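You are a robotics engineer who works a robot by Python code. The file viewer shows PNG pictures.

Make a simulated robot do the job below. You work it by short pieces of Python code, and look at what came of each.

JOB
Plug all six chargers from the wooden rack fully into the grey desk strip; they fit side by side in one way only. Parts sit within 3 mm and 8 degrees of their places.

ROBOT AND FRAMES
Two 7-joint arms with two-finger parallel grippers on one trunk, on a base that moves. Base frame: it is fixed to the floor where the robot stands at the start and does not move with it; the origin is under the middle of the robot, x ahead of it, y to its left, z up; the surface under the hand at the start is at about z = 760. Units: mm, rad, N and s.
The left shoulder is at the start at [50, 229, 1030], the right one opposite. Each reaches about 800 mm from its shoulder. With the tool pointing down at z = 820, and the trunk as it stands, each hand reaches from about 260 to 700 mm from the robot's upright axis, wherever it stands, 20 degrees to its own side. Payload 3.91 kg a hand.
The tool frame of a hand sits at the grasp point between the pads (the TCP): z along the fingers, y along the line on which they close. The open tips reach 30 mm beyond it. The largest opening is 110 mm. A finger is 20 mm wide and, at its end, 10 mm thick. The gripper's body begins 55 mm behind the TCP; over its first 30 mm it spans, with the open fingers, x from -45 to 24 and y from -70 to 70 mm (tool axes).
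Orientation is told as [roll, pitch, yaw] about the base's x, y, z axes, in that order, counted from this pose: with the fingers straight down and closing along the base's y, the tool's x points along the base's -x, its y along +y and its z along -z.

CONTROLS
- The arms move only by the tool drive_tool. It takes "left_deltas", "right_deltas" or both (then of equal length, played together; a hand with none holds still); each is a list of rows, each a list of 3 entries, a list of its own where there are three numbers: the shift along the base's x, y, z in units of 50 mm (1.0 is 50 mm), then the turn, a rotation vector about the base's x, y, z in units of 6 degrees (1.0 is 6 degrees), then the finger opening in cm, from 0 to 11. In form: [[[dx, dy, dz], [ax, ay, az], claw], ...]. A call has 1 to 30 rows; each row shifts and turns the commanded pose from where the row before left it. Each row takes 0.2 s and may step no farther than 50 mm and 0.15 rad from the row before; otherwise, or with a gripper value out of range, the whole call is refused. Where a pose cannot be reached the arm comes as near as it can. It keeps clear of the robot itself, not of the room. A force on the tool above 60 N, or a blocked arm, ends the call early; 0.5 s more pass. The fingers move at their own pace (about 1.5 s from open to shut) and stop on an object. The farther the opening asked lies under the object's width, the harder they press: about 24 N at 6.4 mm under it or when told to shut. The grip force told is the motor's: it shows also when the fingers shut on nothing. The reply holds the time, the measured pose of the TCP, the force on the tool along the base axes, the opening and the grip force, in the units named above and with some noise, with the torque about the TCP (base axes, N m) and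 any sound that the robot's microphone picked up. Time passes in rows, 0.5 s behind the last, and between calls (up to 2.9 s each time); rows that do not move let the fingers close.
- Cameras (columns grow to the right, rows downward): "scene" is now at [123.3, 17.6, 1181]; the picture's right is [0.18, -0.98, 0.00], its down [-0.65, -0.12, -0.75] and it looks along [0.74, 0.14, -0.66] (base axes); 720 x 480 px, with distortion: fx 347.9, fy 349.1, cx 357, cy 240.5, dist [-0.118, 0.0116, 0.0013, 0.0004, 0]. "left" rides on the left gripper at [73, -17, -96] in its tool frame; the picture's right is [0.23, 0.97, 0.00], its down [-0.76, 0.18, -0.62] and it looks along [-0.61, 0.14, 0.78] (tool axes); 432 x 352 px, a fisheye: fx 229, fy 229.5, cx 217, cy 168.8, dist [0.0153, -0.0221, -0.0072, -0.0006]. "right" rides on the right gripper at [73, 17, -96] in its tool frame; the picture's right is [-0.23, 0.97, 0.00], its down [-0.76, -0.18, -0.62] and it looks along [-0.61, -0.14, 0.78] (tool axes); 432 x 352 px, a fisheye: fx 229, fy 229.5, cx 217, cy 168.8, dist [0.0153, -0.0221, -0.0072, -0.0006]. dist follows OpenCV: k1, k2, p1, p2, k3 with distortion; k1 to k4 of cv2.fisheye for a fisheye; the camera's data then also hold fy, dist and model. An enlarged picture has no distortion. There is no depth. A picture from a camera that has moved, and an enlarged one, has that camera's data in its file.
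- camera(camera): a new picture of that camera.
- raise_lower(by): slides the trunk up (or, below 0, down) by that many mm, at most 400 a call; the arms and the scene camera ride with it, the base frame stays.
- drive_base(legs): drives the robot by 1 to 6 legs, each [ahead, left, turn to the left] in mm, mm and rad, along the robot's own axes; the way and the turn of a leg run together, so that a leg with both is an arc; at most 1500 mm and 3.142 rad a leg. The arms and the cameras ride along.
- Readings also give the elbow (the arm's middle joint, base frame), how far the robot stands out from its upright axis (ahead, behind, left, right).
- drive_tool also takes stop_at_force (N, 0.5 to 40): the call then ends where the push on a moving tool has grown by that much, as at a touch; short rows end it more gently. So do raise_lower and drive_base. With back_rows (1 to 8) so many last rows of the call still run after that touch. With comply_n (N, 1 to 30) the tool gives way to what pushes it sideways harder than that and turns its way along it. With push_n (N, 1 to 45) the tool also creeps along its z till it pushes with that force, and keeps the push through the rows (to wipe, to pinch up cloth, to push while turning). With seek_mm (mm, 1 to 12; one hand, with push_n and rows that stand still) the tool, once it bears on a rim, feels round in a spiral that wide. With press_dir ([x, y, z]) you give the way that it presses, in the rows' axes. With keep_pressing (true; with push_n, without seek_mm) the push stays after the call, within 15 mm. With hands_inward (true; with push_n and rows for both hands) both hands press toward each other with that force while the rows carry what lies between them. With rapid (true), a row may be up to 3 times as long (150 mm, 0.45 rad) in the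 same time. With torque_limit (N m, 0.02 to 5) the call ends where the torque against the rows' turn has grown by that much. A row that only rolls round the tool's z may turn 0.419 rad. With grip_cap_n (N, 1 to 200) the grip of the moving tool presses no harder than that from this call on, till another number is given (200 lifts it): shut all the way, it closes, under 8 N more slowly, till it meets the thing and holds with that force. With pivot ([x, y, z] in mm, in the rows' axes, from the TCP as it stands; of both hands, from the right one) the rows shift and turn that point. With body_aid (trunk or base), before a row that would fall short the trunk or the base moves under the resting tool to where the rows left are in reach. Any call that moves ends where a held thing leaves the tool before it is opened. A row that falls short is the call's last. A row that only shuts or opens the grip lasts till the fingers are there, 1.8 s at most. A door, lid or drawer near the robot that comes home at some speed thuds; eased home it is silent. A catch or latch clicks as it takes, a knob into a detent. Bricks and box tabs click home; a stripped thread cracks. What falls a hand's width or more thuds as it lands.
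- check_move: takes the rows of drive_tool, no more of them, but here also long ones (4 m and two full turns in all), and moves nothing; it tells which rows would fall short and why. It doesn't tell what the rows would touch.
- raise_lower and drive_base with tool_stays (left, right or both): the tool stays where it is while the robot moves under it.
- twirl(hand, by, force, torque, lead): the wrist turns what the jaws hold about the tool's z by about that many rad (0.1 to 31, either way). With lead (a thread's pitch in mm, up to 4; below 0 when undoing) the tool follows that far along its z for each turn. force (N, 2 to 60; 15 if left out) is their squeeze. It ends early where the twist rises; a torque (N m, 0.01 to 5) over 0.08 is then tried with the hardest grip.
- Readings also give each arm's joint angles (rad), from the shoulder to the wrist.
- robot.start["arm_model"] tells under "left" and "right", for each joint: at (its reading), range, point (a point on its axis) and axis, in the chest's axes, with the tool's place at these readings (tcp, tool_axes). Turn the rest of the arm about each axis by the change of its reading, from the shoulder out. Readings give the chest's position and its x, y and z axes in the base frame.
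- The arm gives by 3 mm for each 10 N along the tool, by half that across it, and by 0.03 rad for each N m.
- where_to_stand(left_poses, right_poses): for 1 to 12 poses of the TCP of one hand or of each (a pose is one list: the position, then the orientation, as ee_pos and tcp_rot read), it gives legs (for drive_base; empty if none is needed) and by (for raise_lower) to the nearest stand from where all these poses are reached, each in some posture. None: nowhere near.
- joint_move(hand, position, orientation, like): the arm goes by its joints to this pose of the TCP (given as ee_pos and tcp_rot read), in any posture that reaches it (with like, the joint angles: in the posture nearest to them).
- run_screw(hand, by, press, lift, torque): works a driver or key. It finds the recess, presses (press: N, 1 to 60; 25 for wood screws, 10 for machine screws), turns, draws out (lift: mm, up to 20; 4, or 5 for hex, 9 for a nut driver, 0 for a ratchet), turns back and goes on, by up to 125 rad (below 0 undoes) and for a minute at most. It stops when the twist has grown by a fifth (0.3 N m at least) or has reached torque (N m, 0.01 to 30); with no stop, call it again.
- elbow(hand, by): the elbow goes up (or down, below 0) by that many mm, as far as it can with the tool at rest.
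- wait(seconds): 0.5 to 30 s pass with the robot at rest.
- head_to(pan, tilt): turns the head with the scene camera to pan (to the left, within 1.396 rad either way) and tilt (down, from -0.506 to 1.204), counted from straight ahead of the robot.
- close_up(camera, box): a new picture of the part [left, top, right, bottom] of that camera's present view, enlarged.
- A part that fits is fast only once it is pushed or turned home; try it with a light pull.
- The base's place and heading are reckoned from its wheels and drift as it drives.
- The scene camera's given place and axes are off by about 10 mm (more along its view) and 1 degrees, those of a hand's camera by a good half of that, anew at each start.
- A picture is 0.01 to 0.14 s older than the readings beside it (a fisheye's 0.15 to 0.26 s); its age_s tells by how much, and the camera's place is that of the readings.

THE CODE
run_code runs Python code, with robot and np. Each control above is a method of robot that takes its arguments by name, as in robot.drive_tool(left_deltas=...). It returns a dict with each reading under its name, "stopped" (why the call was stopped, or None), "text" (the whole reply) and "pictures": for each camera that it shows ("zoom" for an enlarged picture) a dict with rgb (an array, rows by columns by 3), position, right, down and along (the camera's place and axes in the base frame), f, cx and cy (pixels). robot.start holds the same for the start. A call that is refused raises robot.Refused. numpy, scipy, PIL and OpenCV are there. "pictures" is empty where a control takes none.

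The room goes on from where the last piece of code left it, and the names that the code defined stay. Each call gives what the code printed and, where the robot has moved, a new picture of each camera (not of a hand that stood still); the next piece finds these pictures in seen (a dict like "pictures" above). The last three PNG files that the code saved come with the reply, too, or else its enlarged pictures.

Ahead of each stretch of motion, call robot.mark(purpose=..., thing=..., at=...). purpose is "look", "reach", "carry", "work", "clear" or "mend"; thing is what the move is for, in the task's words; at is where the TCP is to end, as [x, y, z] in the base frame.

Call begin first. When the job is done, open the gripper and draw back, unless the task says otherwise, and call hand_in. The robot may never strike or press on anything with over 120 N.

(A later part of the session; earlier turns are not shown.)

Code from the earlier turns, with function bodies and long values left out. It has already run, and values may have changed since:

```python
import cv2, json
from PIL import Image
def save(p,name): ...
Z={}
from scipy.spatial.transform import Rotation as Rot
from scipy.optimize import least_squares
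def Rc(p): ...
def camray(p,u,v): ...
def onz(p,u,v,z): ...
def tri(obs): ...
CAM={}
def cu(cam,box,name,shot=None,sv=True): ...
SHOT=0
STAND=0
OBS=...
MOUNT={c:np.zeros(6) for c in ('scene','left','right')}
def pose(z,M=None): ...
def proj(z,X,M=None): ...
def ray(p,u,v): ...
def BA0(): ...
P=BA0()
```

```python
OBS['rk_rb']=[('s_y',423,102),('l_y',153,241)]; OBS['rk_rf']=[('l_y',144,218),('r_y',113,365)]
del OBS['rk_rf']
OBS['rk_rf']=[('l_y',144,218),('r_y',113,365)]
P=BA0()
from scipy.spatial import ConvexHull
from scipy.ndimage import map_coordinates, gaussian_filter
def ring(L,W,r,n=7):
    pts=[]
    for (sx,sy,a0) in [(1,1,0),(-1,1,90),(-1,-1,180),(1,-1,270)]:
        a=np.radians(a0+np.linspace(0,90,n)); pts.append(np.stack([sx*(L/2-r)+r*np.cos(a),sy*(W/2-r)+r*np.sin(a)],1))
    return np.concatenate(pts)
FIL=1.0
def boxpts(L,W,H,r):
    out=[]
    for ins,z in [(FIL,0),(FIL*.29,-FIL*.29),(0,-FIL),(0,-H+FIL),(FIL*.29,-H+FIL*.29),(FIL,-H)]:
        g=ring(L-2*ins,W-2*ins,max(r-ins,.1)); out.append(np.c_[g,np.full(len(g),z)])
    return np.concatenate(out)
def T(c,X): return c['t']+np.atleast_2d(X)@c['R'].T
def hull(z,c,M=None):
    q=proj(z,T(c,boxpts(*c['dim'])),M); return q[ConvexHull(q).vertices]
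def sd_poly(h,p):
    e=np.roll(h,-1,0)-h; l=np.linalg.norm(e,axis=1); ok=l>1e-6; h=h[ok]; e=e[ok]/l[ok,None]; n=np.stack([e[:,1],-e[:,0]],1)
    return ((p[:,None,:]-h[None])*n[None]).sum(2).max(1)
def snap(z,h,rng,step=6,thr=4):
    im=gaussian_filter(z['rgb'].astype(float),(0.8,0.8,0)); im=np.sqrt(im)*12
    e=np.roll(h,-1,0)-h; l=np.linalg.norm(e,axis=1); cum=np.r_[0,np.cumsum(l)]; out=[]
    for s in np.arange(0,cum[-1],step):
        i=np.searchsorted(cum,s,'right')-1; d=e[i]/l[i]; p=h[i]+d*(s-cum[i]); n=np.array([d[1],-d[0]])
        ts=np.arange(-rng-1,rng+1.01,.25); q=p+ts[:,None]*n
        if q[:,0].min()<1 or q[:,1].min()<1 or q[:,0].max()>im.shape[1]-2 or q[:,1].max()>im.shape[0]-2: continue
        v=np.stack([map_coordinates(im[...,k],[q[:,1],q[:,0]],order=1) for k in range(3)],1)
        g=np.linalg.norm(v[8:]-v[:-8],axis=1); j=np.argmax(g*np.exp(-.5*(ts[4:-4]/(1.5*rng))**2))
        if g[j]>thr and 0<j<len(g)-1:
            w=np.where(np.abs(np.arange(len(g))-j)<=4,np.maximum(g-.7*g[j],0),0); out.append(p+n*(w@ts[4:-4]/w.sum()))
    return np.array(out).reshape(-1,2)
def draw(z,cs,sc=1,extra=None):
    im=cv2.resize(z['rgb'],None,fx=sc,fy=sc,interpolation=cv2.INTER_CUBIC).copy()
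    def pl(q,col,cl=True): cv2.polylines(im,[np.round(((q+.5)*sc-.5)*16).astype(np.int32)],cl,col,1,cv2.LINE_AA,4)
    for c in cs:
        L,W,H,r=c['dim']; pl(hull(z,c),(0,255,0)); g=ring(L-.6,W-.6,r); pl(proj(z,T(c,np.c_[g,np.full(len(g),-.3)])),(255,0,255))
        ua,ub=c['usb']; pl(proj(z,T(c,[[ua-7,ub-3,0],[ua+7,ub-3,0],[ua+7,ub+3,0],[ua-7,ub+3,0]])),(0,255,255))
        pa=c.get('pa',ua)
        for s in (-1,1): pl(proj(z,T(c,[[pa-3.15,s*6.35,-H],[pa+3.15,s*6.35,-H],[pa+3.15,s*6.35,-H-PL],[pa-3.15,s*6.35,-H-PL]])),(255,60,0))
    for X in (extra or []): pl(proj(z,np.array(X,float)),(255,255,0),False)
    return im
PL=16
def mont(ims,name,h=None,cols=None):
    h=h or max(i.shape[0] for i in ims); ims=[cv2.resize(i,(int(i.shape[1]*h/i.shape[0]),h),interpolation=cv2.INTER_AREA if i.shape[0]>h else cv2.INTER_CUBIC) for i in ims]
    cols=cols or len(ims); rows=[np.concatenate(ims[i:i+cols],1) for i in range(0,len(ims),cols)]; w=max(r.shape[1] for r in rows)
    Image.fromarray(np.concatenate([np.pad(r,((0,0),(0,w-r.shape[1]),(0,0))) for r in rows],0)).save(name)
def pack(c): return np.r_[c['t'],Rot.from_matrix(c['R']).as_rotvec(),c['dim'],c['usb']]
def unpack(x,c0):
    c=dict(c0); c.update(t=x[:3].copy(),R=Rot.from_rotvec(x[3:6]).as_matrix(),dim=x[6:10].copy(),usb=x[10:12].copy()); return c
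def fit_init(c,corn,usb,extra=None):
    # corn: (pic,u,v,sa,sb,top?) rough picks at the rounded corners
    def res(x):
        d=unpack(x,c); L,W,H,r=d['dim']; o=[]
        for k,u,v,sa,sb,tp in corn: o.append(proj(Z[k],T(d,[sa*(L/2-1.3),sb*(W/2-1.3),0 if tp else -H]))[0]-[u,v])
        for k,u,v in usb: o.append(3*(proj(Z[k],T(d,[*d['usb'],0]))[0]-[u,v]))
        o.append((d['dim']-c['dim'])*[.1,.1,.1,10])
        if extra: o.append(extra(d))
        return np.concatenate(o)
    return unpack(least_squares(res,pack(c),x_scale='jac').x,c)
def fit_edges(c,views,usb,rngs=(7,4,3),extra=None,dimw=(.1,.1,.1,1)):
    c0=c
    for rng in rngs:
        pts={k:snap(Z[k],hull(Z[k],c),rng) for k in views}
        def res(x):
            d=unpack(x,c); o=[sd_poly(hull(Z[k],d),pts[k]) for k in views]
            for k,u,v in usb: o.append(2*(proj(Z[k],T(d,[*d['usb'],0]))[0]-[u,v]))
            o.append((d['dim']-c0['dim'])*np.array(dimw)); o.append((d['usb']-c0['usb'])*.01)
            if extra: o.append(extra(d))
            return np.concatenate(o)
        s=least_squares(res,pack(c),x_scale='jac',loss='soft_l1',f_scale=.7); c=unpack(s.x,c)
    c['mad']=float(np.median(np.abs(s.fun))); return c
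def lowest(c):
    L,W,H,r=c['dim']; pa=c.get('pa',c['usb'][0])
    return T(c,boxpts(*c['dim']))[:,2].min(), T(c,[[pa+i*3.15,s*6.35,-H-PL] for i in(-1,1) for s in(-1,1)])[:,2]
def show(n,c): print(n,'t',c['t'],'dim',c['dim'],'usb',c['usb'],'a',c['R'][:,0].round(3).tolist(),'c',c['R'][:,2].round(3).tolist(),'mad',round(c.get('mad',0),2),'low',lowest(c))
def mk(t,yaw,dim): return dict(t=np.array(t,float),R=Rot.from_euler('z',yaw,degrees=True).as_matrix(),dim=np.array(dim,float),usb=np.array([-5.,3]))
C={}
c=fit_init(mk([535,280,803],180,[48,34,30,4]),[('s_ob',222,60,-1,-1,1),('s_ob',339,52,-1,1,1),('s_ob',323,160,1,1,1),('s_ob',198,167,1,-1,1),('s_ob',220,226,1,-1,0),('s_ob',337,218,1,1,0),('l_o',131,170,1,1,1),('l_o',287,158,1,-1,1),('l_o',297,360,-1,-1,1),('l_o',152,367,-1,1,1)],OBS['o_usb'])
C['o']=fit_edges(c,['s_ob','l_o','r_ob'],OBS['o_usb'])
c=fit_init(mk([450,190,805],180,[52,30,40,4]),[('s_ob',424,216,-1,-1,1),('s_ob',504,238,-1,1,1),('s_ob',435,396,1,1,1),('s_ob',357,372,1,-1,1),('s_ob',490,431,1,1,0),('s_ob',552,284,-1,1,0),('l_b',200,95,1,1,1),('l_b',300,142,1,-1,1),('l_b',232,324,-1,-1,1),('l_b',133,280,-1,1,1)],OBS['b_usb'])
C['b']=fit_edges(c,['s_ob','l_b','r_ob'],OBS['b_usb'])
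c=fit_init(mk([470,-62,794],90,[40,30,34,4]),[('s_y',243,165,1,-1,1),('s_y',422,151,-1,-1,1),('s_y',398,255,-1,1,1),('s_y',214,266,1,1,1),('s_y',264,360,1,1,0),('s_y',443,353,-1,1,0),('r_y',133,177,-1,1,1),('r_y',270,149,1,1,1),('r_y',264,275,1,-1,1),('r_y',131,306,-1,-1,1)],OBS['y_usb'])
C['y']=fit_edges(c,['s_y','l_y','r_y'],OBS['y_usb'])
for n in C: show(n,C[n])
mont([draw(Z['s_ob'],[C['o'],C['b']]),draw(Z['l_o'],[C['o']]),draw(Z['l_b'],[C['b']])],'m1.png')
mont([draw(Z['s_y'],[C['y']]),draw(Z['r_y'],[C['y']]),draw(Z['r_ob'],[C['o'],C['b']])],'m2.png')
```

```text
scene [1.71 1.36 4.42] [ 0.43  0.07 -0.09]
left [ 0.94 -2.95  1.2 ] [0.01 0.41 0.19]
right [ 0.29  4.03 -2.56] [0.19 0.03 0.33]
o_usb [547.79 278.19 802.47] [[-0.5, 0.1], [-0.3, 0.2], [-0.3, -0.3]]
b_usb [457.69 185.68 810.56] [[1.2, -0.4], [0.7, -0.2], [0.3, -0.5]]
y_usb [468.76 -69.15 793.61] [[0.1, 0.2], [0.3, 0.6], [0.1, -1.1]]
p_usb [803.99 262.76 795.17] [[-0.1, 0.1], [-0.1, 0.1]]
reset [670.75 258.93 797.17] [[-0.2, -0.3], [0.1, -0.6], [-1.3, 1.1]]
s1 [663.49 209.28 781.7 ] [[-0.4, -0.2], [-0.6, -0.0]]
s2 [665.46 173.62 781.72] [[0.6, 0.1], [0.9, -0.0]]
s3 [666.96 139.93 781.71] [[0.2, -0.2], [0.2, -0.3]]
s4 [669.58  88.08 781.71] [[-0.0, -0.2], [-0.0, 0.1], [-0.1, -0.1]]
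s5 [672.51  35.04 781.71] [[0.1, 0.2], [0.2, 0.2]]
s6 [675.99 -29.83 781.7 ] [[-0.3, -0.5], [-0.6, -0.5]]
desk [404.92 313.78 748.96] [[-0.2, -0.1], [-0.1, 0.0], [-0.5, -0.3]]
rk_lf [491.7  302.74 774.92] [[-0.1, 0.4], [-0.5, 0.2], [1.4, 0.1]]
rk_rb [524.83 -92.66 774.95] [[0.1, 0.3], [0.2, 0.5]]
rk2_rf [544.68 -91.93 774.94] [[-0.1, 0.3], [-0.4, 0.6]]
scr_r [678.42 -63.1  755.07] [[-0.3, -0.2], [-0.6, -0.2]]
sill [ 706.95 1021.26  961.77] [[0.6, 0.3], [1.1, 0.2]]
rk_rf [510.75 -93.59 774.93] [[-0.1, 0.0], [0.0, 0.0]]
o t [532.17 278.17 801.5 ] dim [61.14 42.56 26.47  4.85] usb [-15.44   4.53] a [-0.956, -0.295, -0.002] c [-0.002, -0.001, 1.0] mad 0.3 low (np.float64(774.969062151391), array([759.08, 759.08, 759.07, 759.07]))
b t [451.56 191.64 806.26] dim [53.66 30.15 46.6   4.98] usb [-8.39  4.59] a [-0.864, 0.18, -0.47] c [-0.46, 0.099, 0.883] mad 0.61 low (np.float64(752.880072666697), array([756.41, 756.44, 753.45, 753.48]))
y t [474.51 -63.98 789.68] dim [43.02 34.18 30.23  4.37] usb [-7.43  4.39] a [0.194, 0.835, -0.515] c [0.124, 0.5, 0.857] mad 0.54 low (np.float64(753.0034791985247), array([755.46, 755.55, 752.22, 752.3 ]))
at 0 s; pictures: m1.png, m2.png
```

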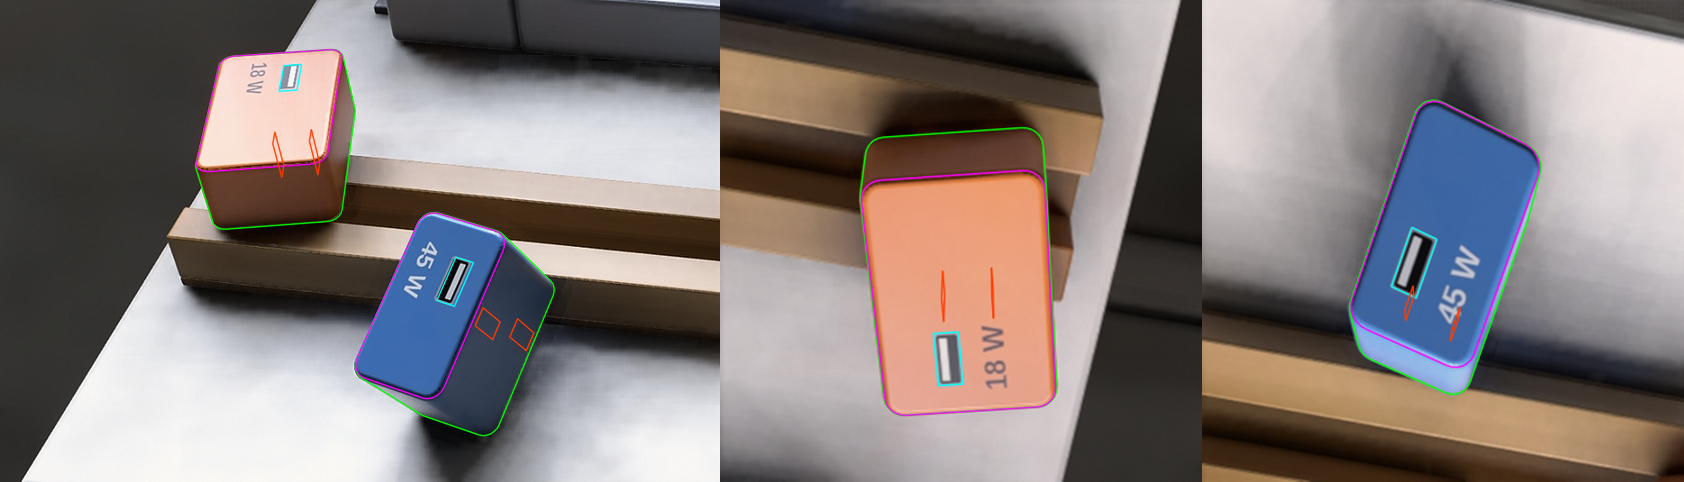

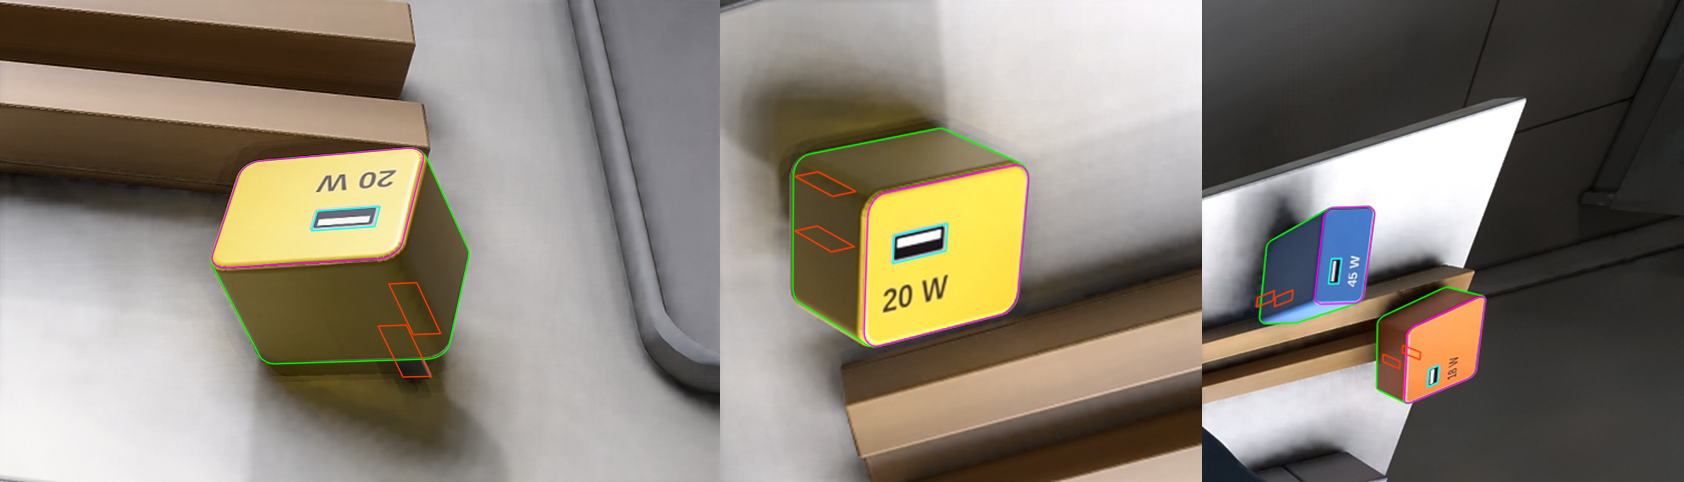

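```python
ZD=752.6
def upright(d): return np.r_[d['R'][:2,2]*300,(d['t'][2]-d['dim'][2]-PL-ZD)*5]
c=mk([780,-50,800],90,[35,35,36,4]); c['usb']=np.array([0.,4.5])
c=fit_init(c,[('s_g',313,123,1,-1,1),('s_g',467,170,-1,-1,1),('s_g',400,233,-1,1,1),('s_g',247,181,1,1,1),('s_g',222,343,1,1,0),('s_g',376,396,-1,1,0)],[('s_g',349,181)],upright)
C['g']=fit_edges(c,['s_g'],[('s_g',349,181)],extra=upright)
c=mk([805,262,795],90,[26,26,28,4]); c['usb']=np.array([0.,4.5])
c=fit_init(c,[('s_p',294,83,1,-1,1),('s_p',372,84,-1,-1,1),('s_p',368,121,-1,1,1),('s_p',289,118,1,1,1),('s_p',298,204,1,1,0),('s_p',376,205,-1,1,0)],OBS['p_usb'],upright)
C['p']=fit_edges(c,['s_p','l_s1'],OBS['p_usb'],extra=upright,rngs=(4,3,2))
def lying(d): return np.r_[(d['R'][:,1]-[0,0,-1])[:2]*300,(d['t'][2]-d['dim'][1]/2-ZD)*5]
c=mk([760,45,768],90,[66,30,45,4]); c['R']=np.array([[0,1,0],[0,0,-1],[-1,0,0.]]).T; c['usb']=np.array([-12.,4.5])
c=fit_init(c,[('s_k',195,261,1,-1,1),('s_k',492,283,-1,-1,1),('s_k',481,387,-1,1,1),('s_k',191,366,1,1,1),('s_k',217,145,1,-1,0),('s_k',498,165,-1,-1,0)],[('s_k',392,352)],lying)
C['k']=fit_edges(c,['s_k'],[('s_k',392,352)],extra=lying,rngs=(4,3,2))
for n in 'gpk': show(n,C[n])
mont([draw(Z['s_g'],[C['g']]),draw(Z['s_k'],[C['k']])],'m1.png')
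mont([draw(Z['s_p'],[C['p']]),draw(Z['l_s1'],[C['p']])],'m2.png')
sdir=P['s6']-P['s1']; sdir/=np.linalg.norm(sdir)
sp=np.array([(P['s%d'%i]-P['s1'])@sdir for i in range(1,7)]); print(sp,sdir)
blk=[(onz(Z['b'],u,v,P['reset'][2])-P['s1'])@sdir for u,v in [(232,300),(268,228)]]; print('block',blk,[(onz(Z['b'],u,v,P['s1'][2])-P['s1'])@sdir for u,v in [(245,337),(277,265)]])
import itertools
def solve(blk):
    sol=[]
    for perm in itertools.permutations(C):
        for fl in itertools.product((1,-1),repeat=6):
            e=blk;g=[]
            for n,f,s in zip(perm,fl,sp):
                L=C[n]['dim'][0]; cen=s-f*C[n]['usb'][0]; g.append(cen-L/2-e); e=cen+L/2
            sol.append((min(g),perm,fl,np.array(g)))
    sol.sort(key=lambda s:-s[0]); return sol
seen_=set()
for s in solve(np.mean(blk))[:200]:
    key=(s[1],tuple(f for n,f in zip(s[1],s[2]) if abs(C[n]['usb'][0])>1.5))
    if key in seen_: continue
    seen_.add(key); print(s)
    if len(seen_)>7: break
```

```text
g t [773.68 -48.6  810.37] dim [40.54 37.29 41.77  5.23] usb [0.51 3.1 ] a [0.435, 0.9, -0.004] c [0.001, 0.004, 1.0] mad 0.26 low (np.float64(768.5050575588566), array([752.62, 752.6 , 752.59, 752.58]))
p t [806.81 263.06 795.15] dim [26.67 28.36 29.25  5.12] usb [0.2  2.81] a [-0.175, 0.985, -0.001] c [-0.001, 0.001, 1.0] mad 0.4 low (np.float64(765.891068786986), array([749.91, 749.91, 749.91, 749.9 ]))
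k t [761.07  42.89 768.46] dim [67.61 31.73 50.5   4.92] usb [-12.67   6.35] a [-0.032, 0.999, -0.005] c [-0.999, -0.032, -0.001] mad 0.18 low (np.float64(752.4429738065218), array([774.93, 762.23, 774.9 , 762.2 ]))
[  0.    35.71  69.43 121.35 174.47 239.44] [ 0.05 -1.    0.  ]
block [np.float64(-23.206303160095842), np.float64(-22.322284749619776)] [np.float64(-19.93302033731113), np.float64(-19.978161606171973)]
(np.float64(1.9858862966567123), ('g', 'p', 'b', 'y', 'k', 'o'), (1, 1, 1, 1, 1, 1), array([1.99, 2.41, 2.15, 2.62, 3.04, 3.37]))
(np.float64(-2.179082385437056), ('g', 'p', 'b', 'y', 'o', 'k'), (1, 1, 1, 1, 1, 1), array([ 1.99,  2.41,  2.15,  2.62,  9.05, -2.18]))
(np.float64(-2.179082385437056), ('g', 'p', 'y', 'b', 'o', 'k'), (1, 1, 1, 1, 1, 1), array([ 1.99,  2.41,  6.51,  4.53,  2.77, -2.18]))
(np.float64(-2.179082385437056), ('p', 'g', 'y', 'b', 'o', 'k'), (1, 1, 1, 1, 1, 1), array([ 9.23,  1.79, -0.11,  4.53,  2.77, -2.18]))
(np.float64(-3.232880582468823), ('g', 'p', 'y', 'b', 'k', 'o'), (1, 1, 1, 1, 1, 1), array([ 1.99,  2.41,  6.51,  4.53, -3.23,  3.37]))
(np.float64(-3.232880582468823), ('p', 'g', 'y', 'b', 'k', 'o'), (1, 1, 1, 1, 1, 1), array([ 9.23,  1.79, -0.11,  4.53, -3.23,  3.37]))
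(np.float64(-4.475913603920766), ('p', 'g', 'b', 'y', 'o', 'k'), (1, 1, 1, 1, 1, 1), array([ 9.23,  1.79, -4.48,  2.62,  9.05, -2.18]))
(np.float64(-4.475913603920766), ('p', 'g', 'b', 'y', 'k', 'o'), (1, 1, 1, 1, 1, 1), array([ 9.23,  1.79, -4.48,  2.62,  3.04,  3.37]))
at 0 s; pictures: m1.png, m2.png
```

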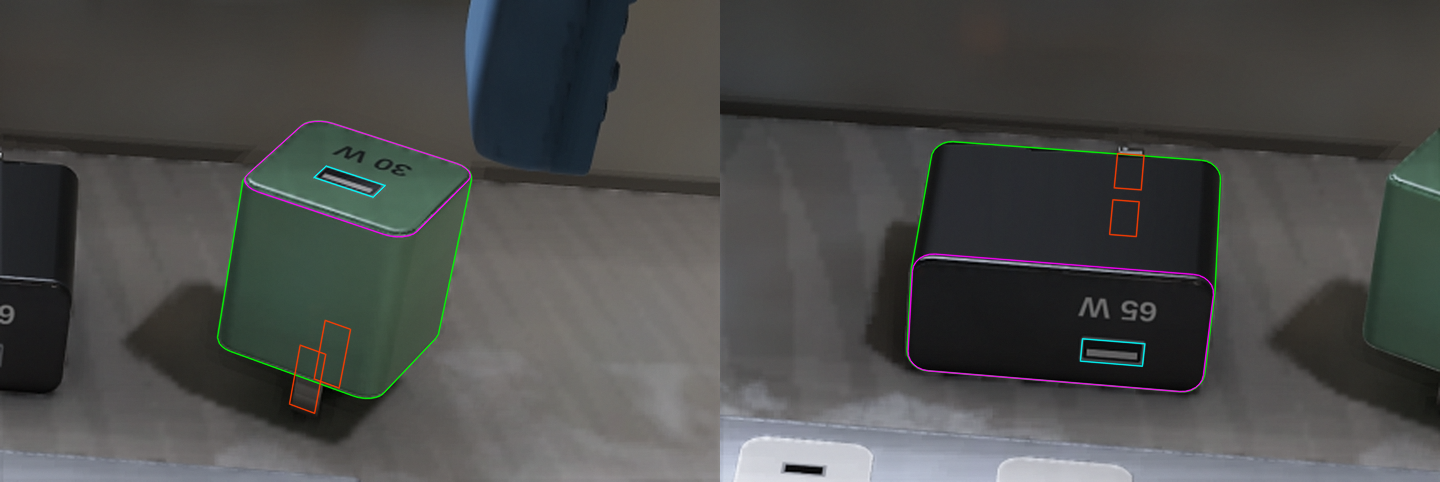

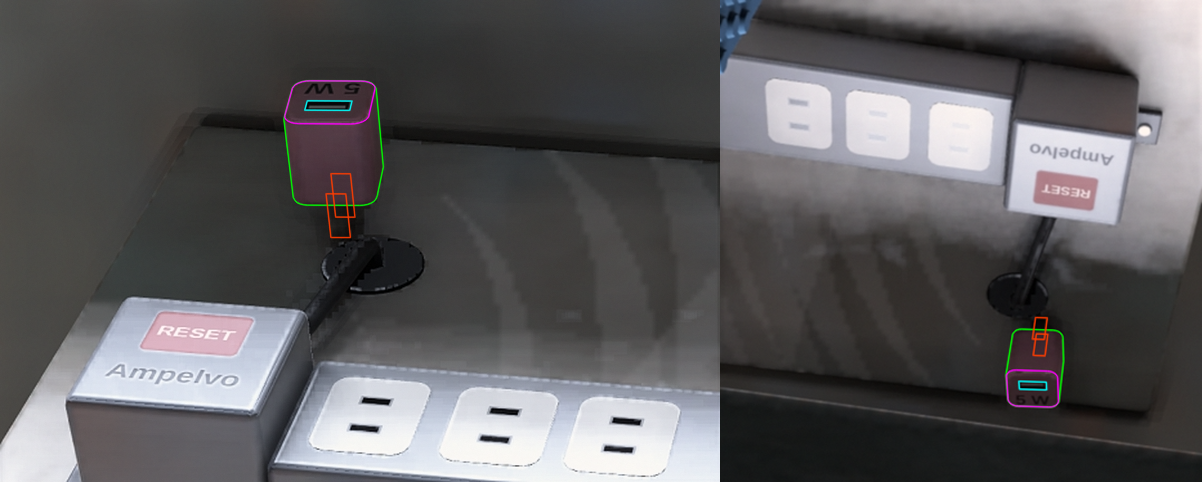

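```python
cu('scene',[0,330,720,480],'s_fl2')
cu('right',[60,0,330,110],'r_fl')
cu('left',[0,0,300,70],'l_fl')
def rpy2R(r): return Rot.from_euler('xyz',r).as_matrix()@np.diag([-1,1,-1.])
def R2rpy(R): return Rot.from_matrix(R@np.diag([-1,1,-1.])).as_euler('xyz')
print(robot.where_to_stand(left_poses=[[663,209,815,0,0,1.62],[676,-30,815,0,0,1.62],[548,278,815,0,0,0.3]])['text'])
print(robot.where_to_stand(right_poses=[[670,88,815,0,0,-1.52],[785,43,775,0,-0.78,0]])['text'])
print(robot.where_to_stand(left_poses=[[805,263,790,0,-0.7,0]])['text'])
```

```text
legs: [[0.0, 0.0, -1.047]]
by: 0.0
legs: [[150.0, 225.0, 0.0]]
by: 0.0
legs: [[75.0, 75.0, 0.0], [0.0, 0.0, -0.524]]
by: 0.0
at 0 s; pictures: scene, s_fl2.png, r_fl.png, l_fl.png
```

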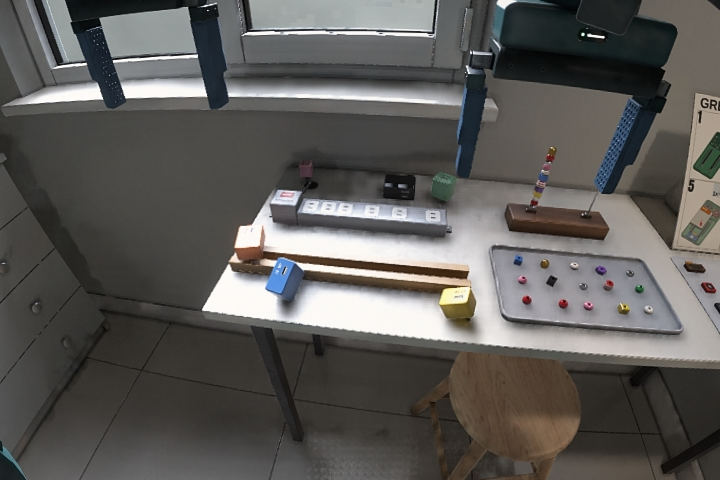

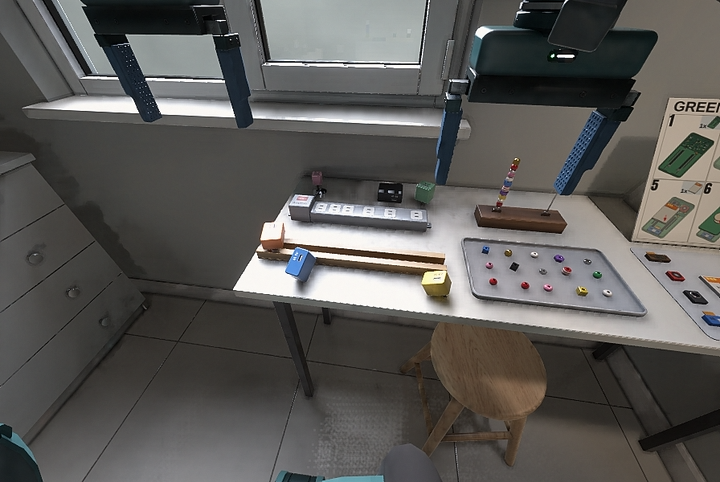

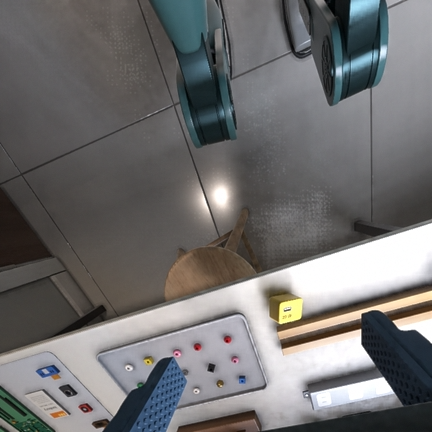

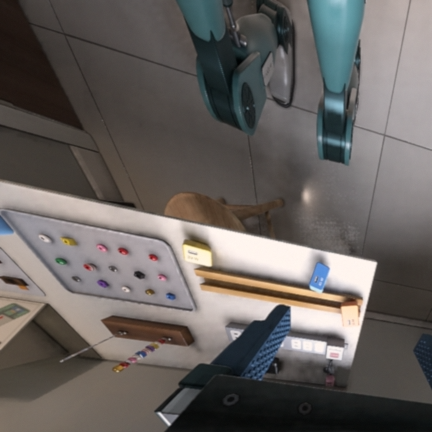

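```python
print(tri([(Z['r_fl'],212,143),(Z['l_fl'],232,128)]))
print(tri([(Z['r_fl'],358,92),(Z['l_fl'],335,162)]))
print('stool foot',tri([(Z['r_fl'],246,210),(Z['l_fl'],283,202)]), onz(Z['r_fl'],246,210,0),onz(Z['l_fl'],283,202,0))
print('foot/base',onz(Z['r_fl'],300,56,0),onz(Z['l_fl'],288,106,0),onz(Z['r_fl'],230,75,0))
print('seat',[onz(Z['r_fl'],u,v,450).round() for u,v in [(210,246),(245,260),(170,275)]])
cu('right',[120,0,330,60],'r_fl2')
cu('left',[80,0,240,40],'l_fl2')
cu('scene',[250,400,560,480],'s_fl3')
```

```text
(array([ 206.77, -167.52,  366.23]), [3.7, 3.7])
(array([209.53, 153.55, 396.25]), [1.3, 1.3])
stool foot (array([ 346.11, -156.39,  -66.13]), [2.6, 2.6]) [ 343.02 -151.74    0.  ] [ 348.53 -135.63    0.  ]
foot/base [ 33.51 104.87   0.  ] [  35.26 -106.93    0.  ] [  19.29 -106.07    0.  ]
seat [array([ 389., -231.,  450.]), array([ 440., -153.,  450.]), array([ 428., -362.,  450.])]
at 0 s; pictures: r_fl2.png, l_fl2.png, s_fl3.png
```

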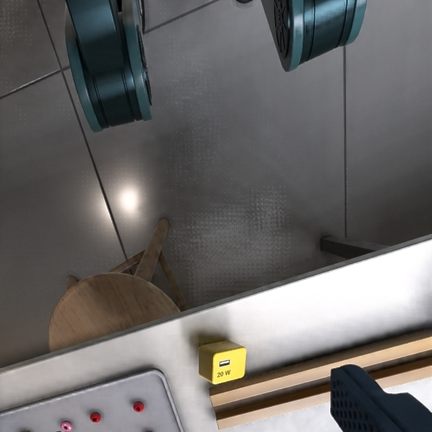

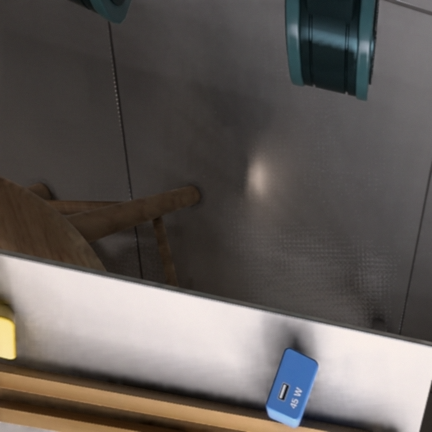

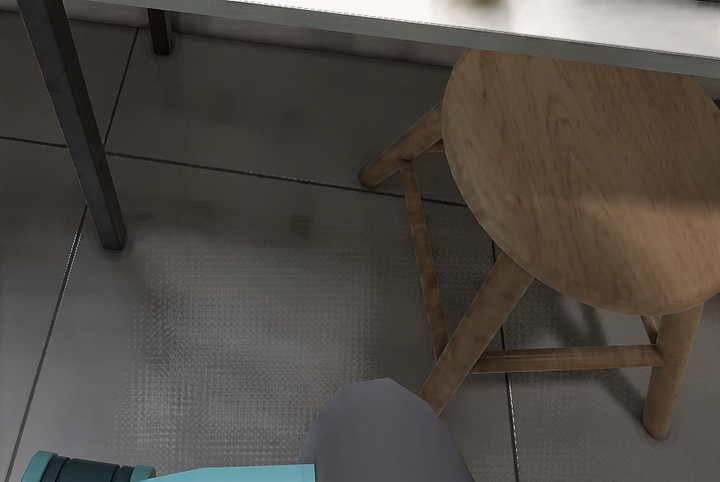

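```python
zr=cu('scene',[440,0,700,200],'s_rg',sv=False); zl=cu('scene',[40,0,260,125],'s_lg',sv=False)
ST=robot.start
def hp(h,r=None):
    r=r or ST; return np.array(r[h+'_ee_pos'],float),rpy2R(r[h+'_tcp_rot'])
def boxe(x,y,z):
    out=[]
    for zz in z: out.append([[x[0],y[0],zz],[x[1],y[0],zz],[x[1],y[1],zz],[x[0],y[1],zz],[x[0],y[0],zz]])
    for xx in x:
        for yy in y: out.append([[xx,yy,z[0]],[xx,yy,z[1]]])
    return [np.array(o,float) for o in out]
def hand_lines(p,R,w):
    L=boxe((-10,10),(w/2,w/2+10),(-55,30))+boxe((-10,10),(-w/2-10,-w/2),(-55,30))+boxe((-45,24),(-70,70),(-85,-55))
    return [p+l@R.T for l in L]
Image.fromarray(draw(zr,[],1.5,hand_lines(*hp('right'),110))).save('m1.png')
Image.fromarray(draw(zl,[],1.5,hand_lines(*hp('left'),110))).save('m2.png')
```

```text
at 0 s; pictures: m1.png, m2.png
```

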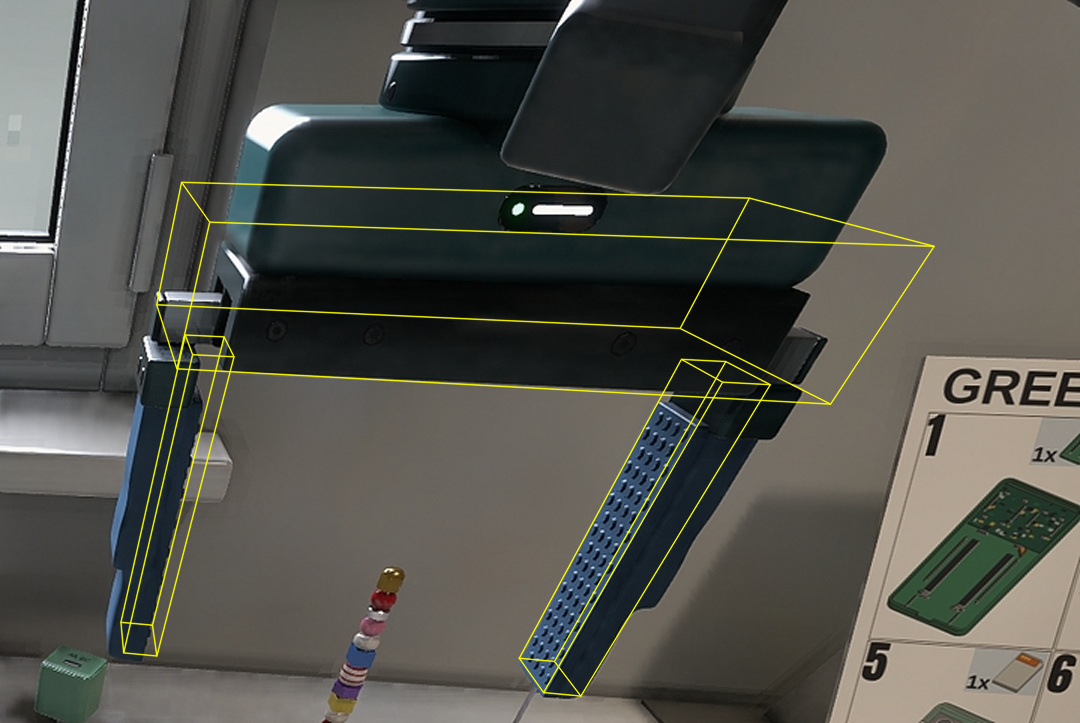

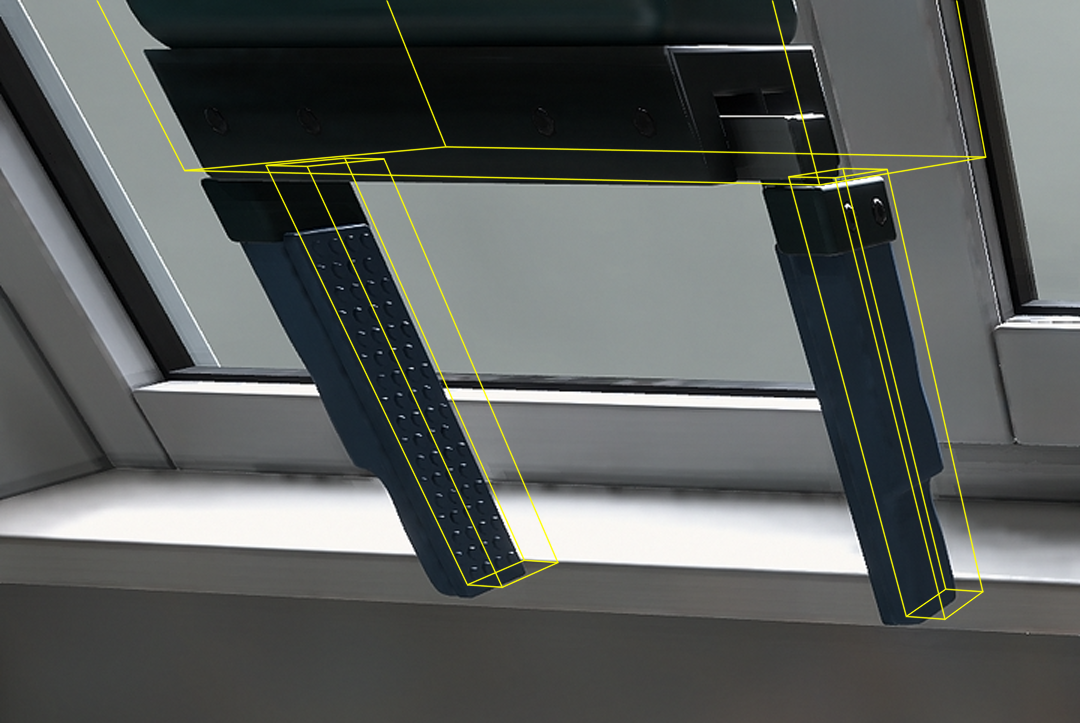

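```python
def Rz(d): return Rot.from_euler('z',d,degrees=True).as_matrix()
def Rax(ax,d): ax=np.array(ax,float); return Rot.from_rotvec(ax/np.linalg.norm(ax)*np.radians(d)).as_matrix()
R0=np.diag([-1,1,-1.])
def Rh(psi,lean=0,head=180):
    # hand with yaw psi whose wrist leans by 'lean' degrees toward heading 'head'
    h=np.radians(head); return Rax([-np.sin(h),np.cos(h),0],lean)@Rz(psi)@R0
def gripA(c): return np.stack([c['R'][:,0],-c['R'][:,1],-c['R'][:,2]],1)
AM=robot.start['arm_model']['left']
def fk(q,full=False):
    R=np.eye(3);t=np.zeros(3);pts=[]
    for i in range(7):
        p=np.array(AM['point'][i]);a=np.array(AM['axis'][i]);a=a/np.linalg.norm(a)
        pts.append(R@p+t)
        Ri=Rot.from_rotvec(a*(q[i]-AM['at'][i])).as_matrix(); t=t+R@(p-Ri@p); R=R@Ri
    o=(R@np.array(AM['tcp'])+t,R@np.array(AM['tool_axes']).T)
    return o+(np.array(pts),) if full else o
def longrows(p,R,wps):
    rows=[]
    for w in wps:
        rv=Rot.from_matrix(w[1]@R.T).as_rotvec(); rows.append([((np.array(w[0])-p)/50).tolist(),(np.degrees(rv)/6).tolist(),6]); p,R=np.array(w[0],float),w[1]
    return rows
def seq():
    A=lambda *v:np.array(v,float)
    return [('b_over',A(600,150,900),Rh(60)),('b_ins',A(667,137,828),Rh(93)),('up',A(660,160,900),Rh(80)),('p_pre',A(730,250,860),Rh(10,35,190)),('p_pick',A(798,262,797),Rh(10,35,190)),('p_out',A(720,240,880),Rh(10,35,190)),
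    ('p_set',A(512,60,806),Rh(3,35,183)),('up',A(500,60,870),Rh(45,10)),('p_re',A(522,60,810),Rh(93)),('turn',A(580,120,900),Rh(183)),('p_ins',A(665,174,816),Rh(273)),('up',A(665,150,900),Rh(273)),
    ('g_pre',A(745,-85,870),Rh(244,32,244)),('g_pick',A(771,-55,812),Rh(244,32,244)),('g_up',A(720,-55,870),Rh(235,32,235)),('g_turn',A(660,80,910),Rh(170,32,170)),('g_ins',A(663,215,825),Rh(93,32,93))],\
    [('up',A(660,150,900),Rh(93,10,93)),('k_pre',A(720,43,850),Rh(182,45,182)),('k_pick',A(771,43,784),Rh(182,45,182)),('k_up',A(700,30,880),Rh(182,45,182)),('k_roll',A(660,22,900),Rh(92,45,182)),('k_ins',A(660,22,820),Rh(3,45,183)),('up',A(600,100,890),Rh(10,20)),
    ('o_pick',A(545,277,808),Rh(17)),('up',A(600,150,900),Rh(55)),('o_ins',A(676,-33,815),Rh(93)),('up',A(600,-30,900),Rh(170)),('y_pick',A(469,-69,797),gripA(C['y'])),('up',A(570,0,900),Rh(175,10)),('y_ins',A(670,85,817),Rh(93))]
def chk(stand,S_,dz=0):
    bx,by,bh=stand; Rb=Rz(bh)
    w=[(Rb.T@(p-[bx,by,dz]),Rb.T@R) for n,p,R in S_]
    return robot.check_move(left_deltas=longrows(*hp('left'),w))
r=chk((170,50,-25),seq()[0]); print(r['text']); print(r.keys())
r=chk((170,50,-25),seq()[1]); print(r['text'])
```

```text
left hand would fall short: row 7, 8 (row 7: joint 4 at its end (1 is at the shoulder); short by 155.0 mm and 0.07 rad; another posture of the arm reaches the last pose; with body_aid the robot looks for a place from which the rows are in reach)
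dict_keys(['stopped', 'text', 'left hand would fall short', 'pictures'])
left hand would fall short: row 12, 13 (row 12: joint 3, 7 at its end (1 is at the shoulder); short by 20.0 mm and 0.175 rad; another posture of the arm reaches the last pose; with body_aid the robot looks for a place from which the rows are in reach)
at 0 s; pictures: scene
```

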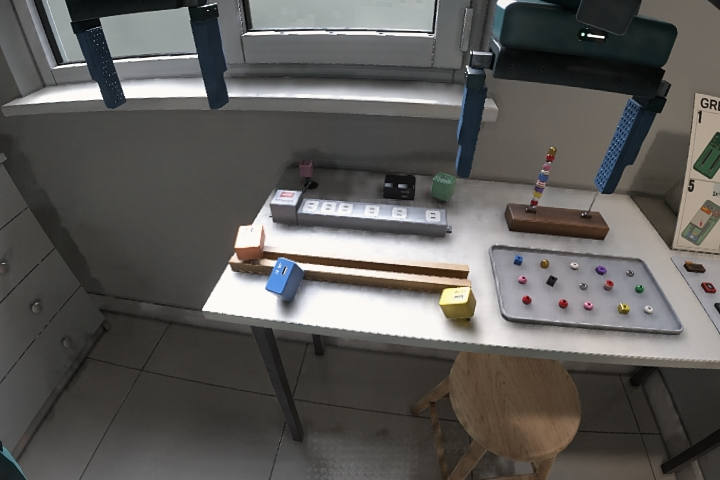

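```python
def seq():
    A=lambda *v:np.array(v,float)
    return [('b_over',A(600,150,900),Rh(60)),('b_ins',A(667,137,828),Rh(93)),('up',A(660,160,900),Rh(80)),('p_pre',A(730,250,860),Rh(10,35,190)),('p_pick',A(798,262,797),Rh(10,35,190)),('p_out',A(720,240,880),Rh(10,35,190)),
    ('p_set',A(516,70,806),Rh(60,35,240)),('up',A(510,60,870),Rh(100,10,240)),('p_re',A(522,70,810),Rh(150)),('turn',A(580,120,900),Rh(210)),('p_ins',A(665,174,816),Rh(273)),('up',A(665,150,900),Rh(273)),
    ('g_pre',A(745,-85,870),Rh(244,32,244)),('g_pick',A(771,-55,812),Rh(244,32,244)),('g_up',A(720,-55,870),Rh(235,32,235)),('g_turn',A(660,80,910),Rh(170,32,170)),('g_ins',A(663,215,825),Rh(93,32,93))],\
    [('up',A(660,150,900),Rh(93,10,93)),('k_pre',A(720,43,850),Rh(182,45,182)),('k_pick',A(771,43,784),Rh(182,45,182)),('k_up',A(700,30,880),Rh(182,45,182)),('k_roll',A(660,22,900),Rh(92,45,182)),('k_ins',A(660,22,820),Rh(3,45,183)),('up',A(600,100,890),Rh(10,20)),
    ('o_pick',A(545,277,808),Rh(17)),('up',A(600,150,900),Rh(55)),('o_ins',A(676,-33,815),Rh(93)),('up',A(600,-30,900),Rh(170)),('y_pick',A(469,-69,797),gripA(C['y'])),('up',A(570,0,900),Rh(175,10)),('y_ins',A(670,85,817),Rh(93))]
for st in [(128,14,-25),(112,27,-30),(145,2,-20),(120,-10,-20)]:
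    for dz in (0,60):
        print(st,dz); 
        for s in seq(): print('   ',chk(st,s,dz)['text'][:200])
```

```text
(128, 14, -25) 0
    every row is in reach
    left hand would fall short: row 12 (row 12: joint 3, 7 at its end (1 is at the shoulder); short by 10.0 mm and 0.087 rad; another posture of the arm reaches the last pose; with body_aid the robot look
(128, 14, -25) 60
    every row is in reach
    every row is in reach
(112, 27, -30) 0
    every row is in reach
    left hand would fall short: row 12 (row 12: joint 3, 7 at its end (1 is at the shoulder); short by 12.0 mm and 0.105 rad; another posture of the arm reaches the last pose; with body_aid the robot look
(112, 27, -30) 60
    every row is in reach
    every row is in reach
(145, 2, -20) 0
    every row is in reach
    left hand would fall short: row 12 (row 12: joint 3, 7 at its end (1 is at the shoulder); short by 7.0 mm and 0.052 rad; another posture of the arm reaches the last pose; with body_aid the robot looks
(145, 2, -20) 60
    every row is in reach
    every row is in reach
(120, -10, -20) 0
    every row is in reach
    every row is in reach
(120, -10, -20) 60
    every row is in reach
    every row is in reach
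at 0 s; pictures: scene
```

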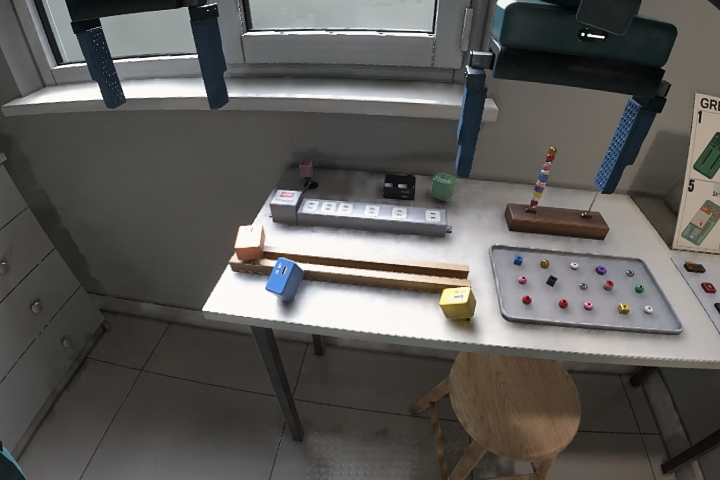

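```python
from scipy.ndimage import gaussian_filter1d
LAST=robot.start; OPEN=110.
LOG=[]
def cur(): return hp('left',LAST)
def plan(wps,v=38,w=0.135,sm=25,start=None,o0=None,ease=True):
    # wps: (pos,R,opening mm); a rounded path, eased at both ends
    p,R=start or cur(); o=OPEN if o0 is None else o0
    Ps=[p];Qs=[Rot.from_matrix(R).as_quat()];Os=[o]
    for p1,R1,o1 in wps:
        p1=np.array(p1,float); rv=Rot.from_matrix(R1@R.T).as_rotvec()
        n=max(2,int(np.ceil(max(np.linalg.norm(p1-p)/v,np.linalg.norm(rv)/w)*40)))
        for s in np.arange(1,n+1)/n:
            Ps.append(p+(p1-p)*s); q=(Rot.from_rotvec(rv*s)*Rot.from_matrix(R)).as_quat(); Qs.append(q if q@Qs[-1]>0 else -q); Os.append(o+(o1-o)*s)
        p,R,o=p1,R1,o1
    X=np.c_[Ps,Qs,Os]; N=len(X)
    if len(wps)>1 and sm:
        k=min(N-1,int(3*sm)); Xp=np.r_[2*X[0]-X[k:0:-1],X,2*X[-1]-X[-2:-k-2:-1]]
        Y=gaussian_filter1d(Xp,min(sm,k/3),axis=0,truncate=3)[k:k+N]; Y[0]=X[0];Y[-1]=X[-1]; X=Y
    n=max(2,int(np.ceil((N-1)/40))+(2 if ease else 0))
    wt=np.ones(n)
    if ease and n>=5: wt[0]=.35;wt[1]=.75;wt[-1]=.3;wt[-2]=.65
    elif ease and n>=3: wt[0]=.6;wt[-1]=.5
    s=np.cumsum(wt)/wt.sum()*(N-1)
    Y=np.stack([np.interp(s,np.arange(N),X[:,j]) for j in range(8)],1)
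    return [(y[:3],Rot.from_quat(y[3:7]).as_matrix(),float(np.clip(y[7],0,110))) for y in Y]
def torows(path,start=None):
    p,R=start or cur(); rows=[]
    for p1,R1,o in path:
        rows.append([((p1-p)/50).tolist(),(np.degrees(Rot.from_matrix(R1@R.T).as_rotvec())/6).tolist(),o/10]); p,R=p1,R1
    return rows
def rep(r):
    print('t',r.get('clock'),'stopped',r['stopped'],'| pos',r['left_ee_pos'],'rot',r['left_tcp_rot'],'F',r['left_wrist_force'],'T',r['left_torque'],'w',r['left_grip_width'],'gf',r['left_grasp_force'],'q',r['left_joint angles'],'elbow',r['left_elbow'],'chest',r['chest position'])
    ex=[l for l in r['text'].split('\n') if not any(l.startswith(s) for s in ('clock','left_','right_','trunk travel','robot x','stands out','chest','head pan'))]
    if ex: print('  >>',' / '.join(ex))
def drive(rows,**kw):
    global LAST,OPEN,SHOT
    r=robot.drive_tool(left_deltas=rows,**kw); LAST=r; OPEN=rows[-1][2]*10; SHOT+=1; LOG.append(r); rep(r); return r
def go(wps,hold=0,kw={},**k):
    path=plan(wps,**k); path+= [path[-1]]*hold; rows=torows(path)
    assert len(rows)<=30,len(rows)
    t=robot.check_move(left_deltas=rows)['text']
    if 'every row is in reach' not in t: raise RuntimeError(t)
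    r=drive(rows,**kw); p,R=cur(); print('  err',p-path[-1][0],np.degrees(Rot.from_matrix(R@path[-1][1].T).as_rotvec())); return r
def grasp_pose(c,a,depth,R=None):
    R=gripA(c) if R is None else R
    return T(c,[a,0,-depth])[0]-30*R[:,2],R
pg,Rg=grasp_pose(C['b'],-6,34); print(pg,R2rpy(Rg))
robot.mark(purpose='reach',thing='blue 45 W charger',at=pg.tolist())
r=go([(pg-85*Rg[:,2],Rg,62)],hold=1)
```

```text
[458.59 190.16 805.55] [-0.   -0.49 -0.21]
t 2.5 stopped None | pos [420.2, 197.0, 880.7] rot [-0.002, -0.49, -0.207] F [-0.2, -0.7, -0.5] T [0.03, -0.02, 0.0] w 61.9 gf 0.0 q [1.895, 1.059, -1.868, 2.311, -1.902, 1.215, -2.023] elbow [212.2, 491.6, 1080.2] chest [0.1, -0.8, 1031.2]
  >> left joints allow a turn about the tool's z of: [1.047, -5.061]
  err [ 0.68 -1.54  0.13] [ 0.03 -0.05 -0.08]
at 2 s; pictures: scene, left
```

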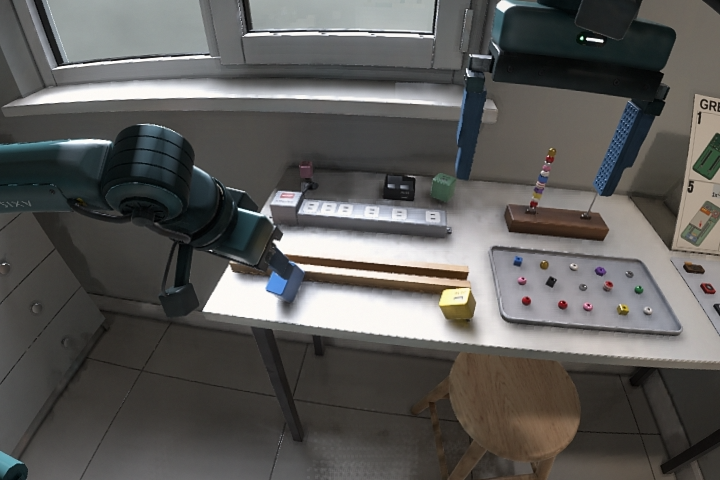

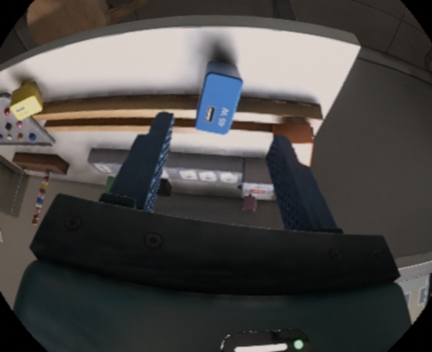

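```python
def rawpic(cam):
    z=robot.camera(camera=cam)['pictures'][cam]; z['cam']=cam; z['shot']=cam+str(SHOT); z['stand']=STAND; return z
def projraw(z,X):
    o,R=pose(z); q=(np.atleast_2d(X)-o)@R; K=np.array([[z['f'],0,z['cx']],[0,z['fy'],z['cy']],[0,0,1]])
    if z['model']=='fisheye': return cv2.fisheye.projectPoints(q[None].astype(float),np.zeros(3),np.zeros(3),K,np.array(z['dist']))[0][0]
    return cv2.projectPoints(q.astype(float),np.zeros(3),np.zeros(3),K,np.array(z['dist']))[0][:,0]
RAW={}
def zoomat(cam,X,name,m=8,sv=False):
    key=(cam,SHOT)
    if key not in RAW: RAW[key]=rawpic(cam)
    z=RAW[key]; q=projraw(z,np.array(X,float)); H,W=z['rgb'].shape[:2]
    lo=np.maximum(q.min(0)-m,0); hi=np.minimum(q.max(0)+m,[W,H])
    return cu(cam,[lo[0],lo[1],hi[0],hi[1]],name,sv=sv)
def cpts(c): return T(c,np.r_[boxpts(*c['dim']),[[c['usb'][0],0,-c['dim'][2]-PL]]])
def marks(z,names,sc=1,cs=[]):
    im=draw(z,cs,sc)
    for n in names:
        q=(proj(z,P[n])[0]+.5)*sc-.5
        if np.all(np.abs(q)<3000): cv2.drawMarker(im,tuple(int(round(a)) for a in q),(255,0,0),cv2.MARKER_CROSS,9,1)
    return im
zoomat('left',cpts(C['b']),'l1_b'); zoomat('left',[P['s1'],P['s3'],P['reset'],P['p_usb'],P['s4']],'l1_s',m=10); zoomat('left',np.r_[cpts(C['y']),[P['rk2_rf']]],'l1_y')
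zoomat('left',[P['desk'],P['rk_lf']],'l1_d'); 
cu('left',[130,100,310,170],'l1_f',sv=False)
for i,(k,cs) in enumerate([('l1_b',[C['b']]),('l1_s',[C['p']]),('l1_y',[C['y']])]): Image.fromarray(marks(Z[k],P,2,cs)).save('m%d.png'%i)
```

```text
at 2 s; pictures: m0.png, m1.png, m2.png
```

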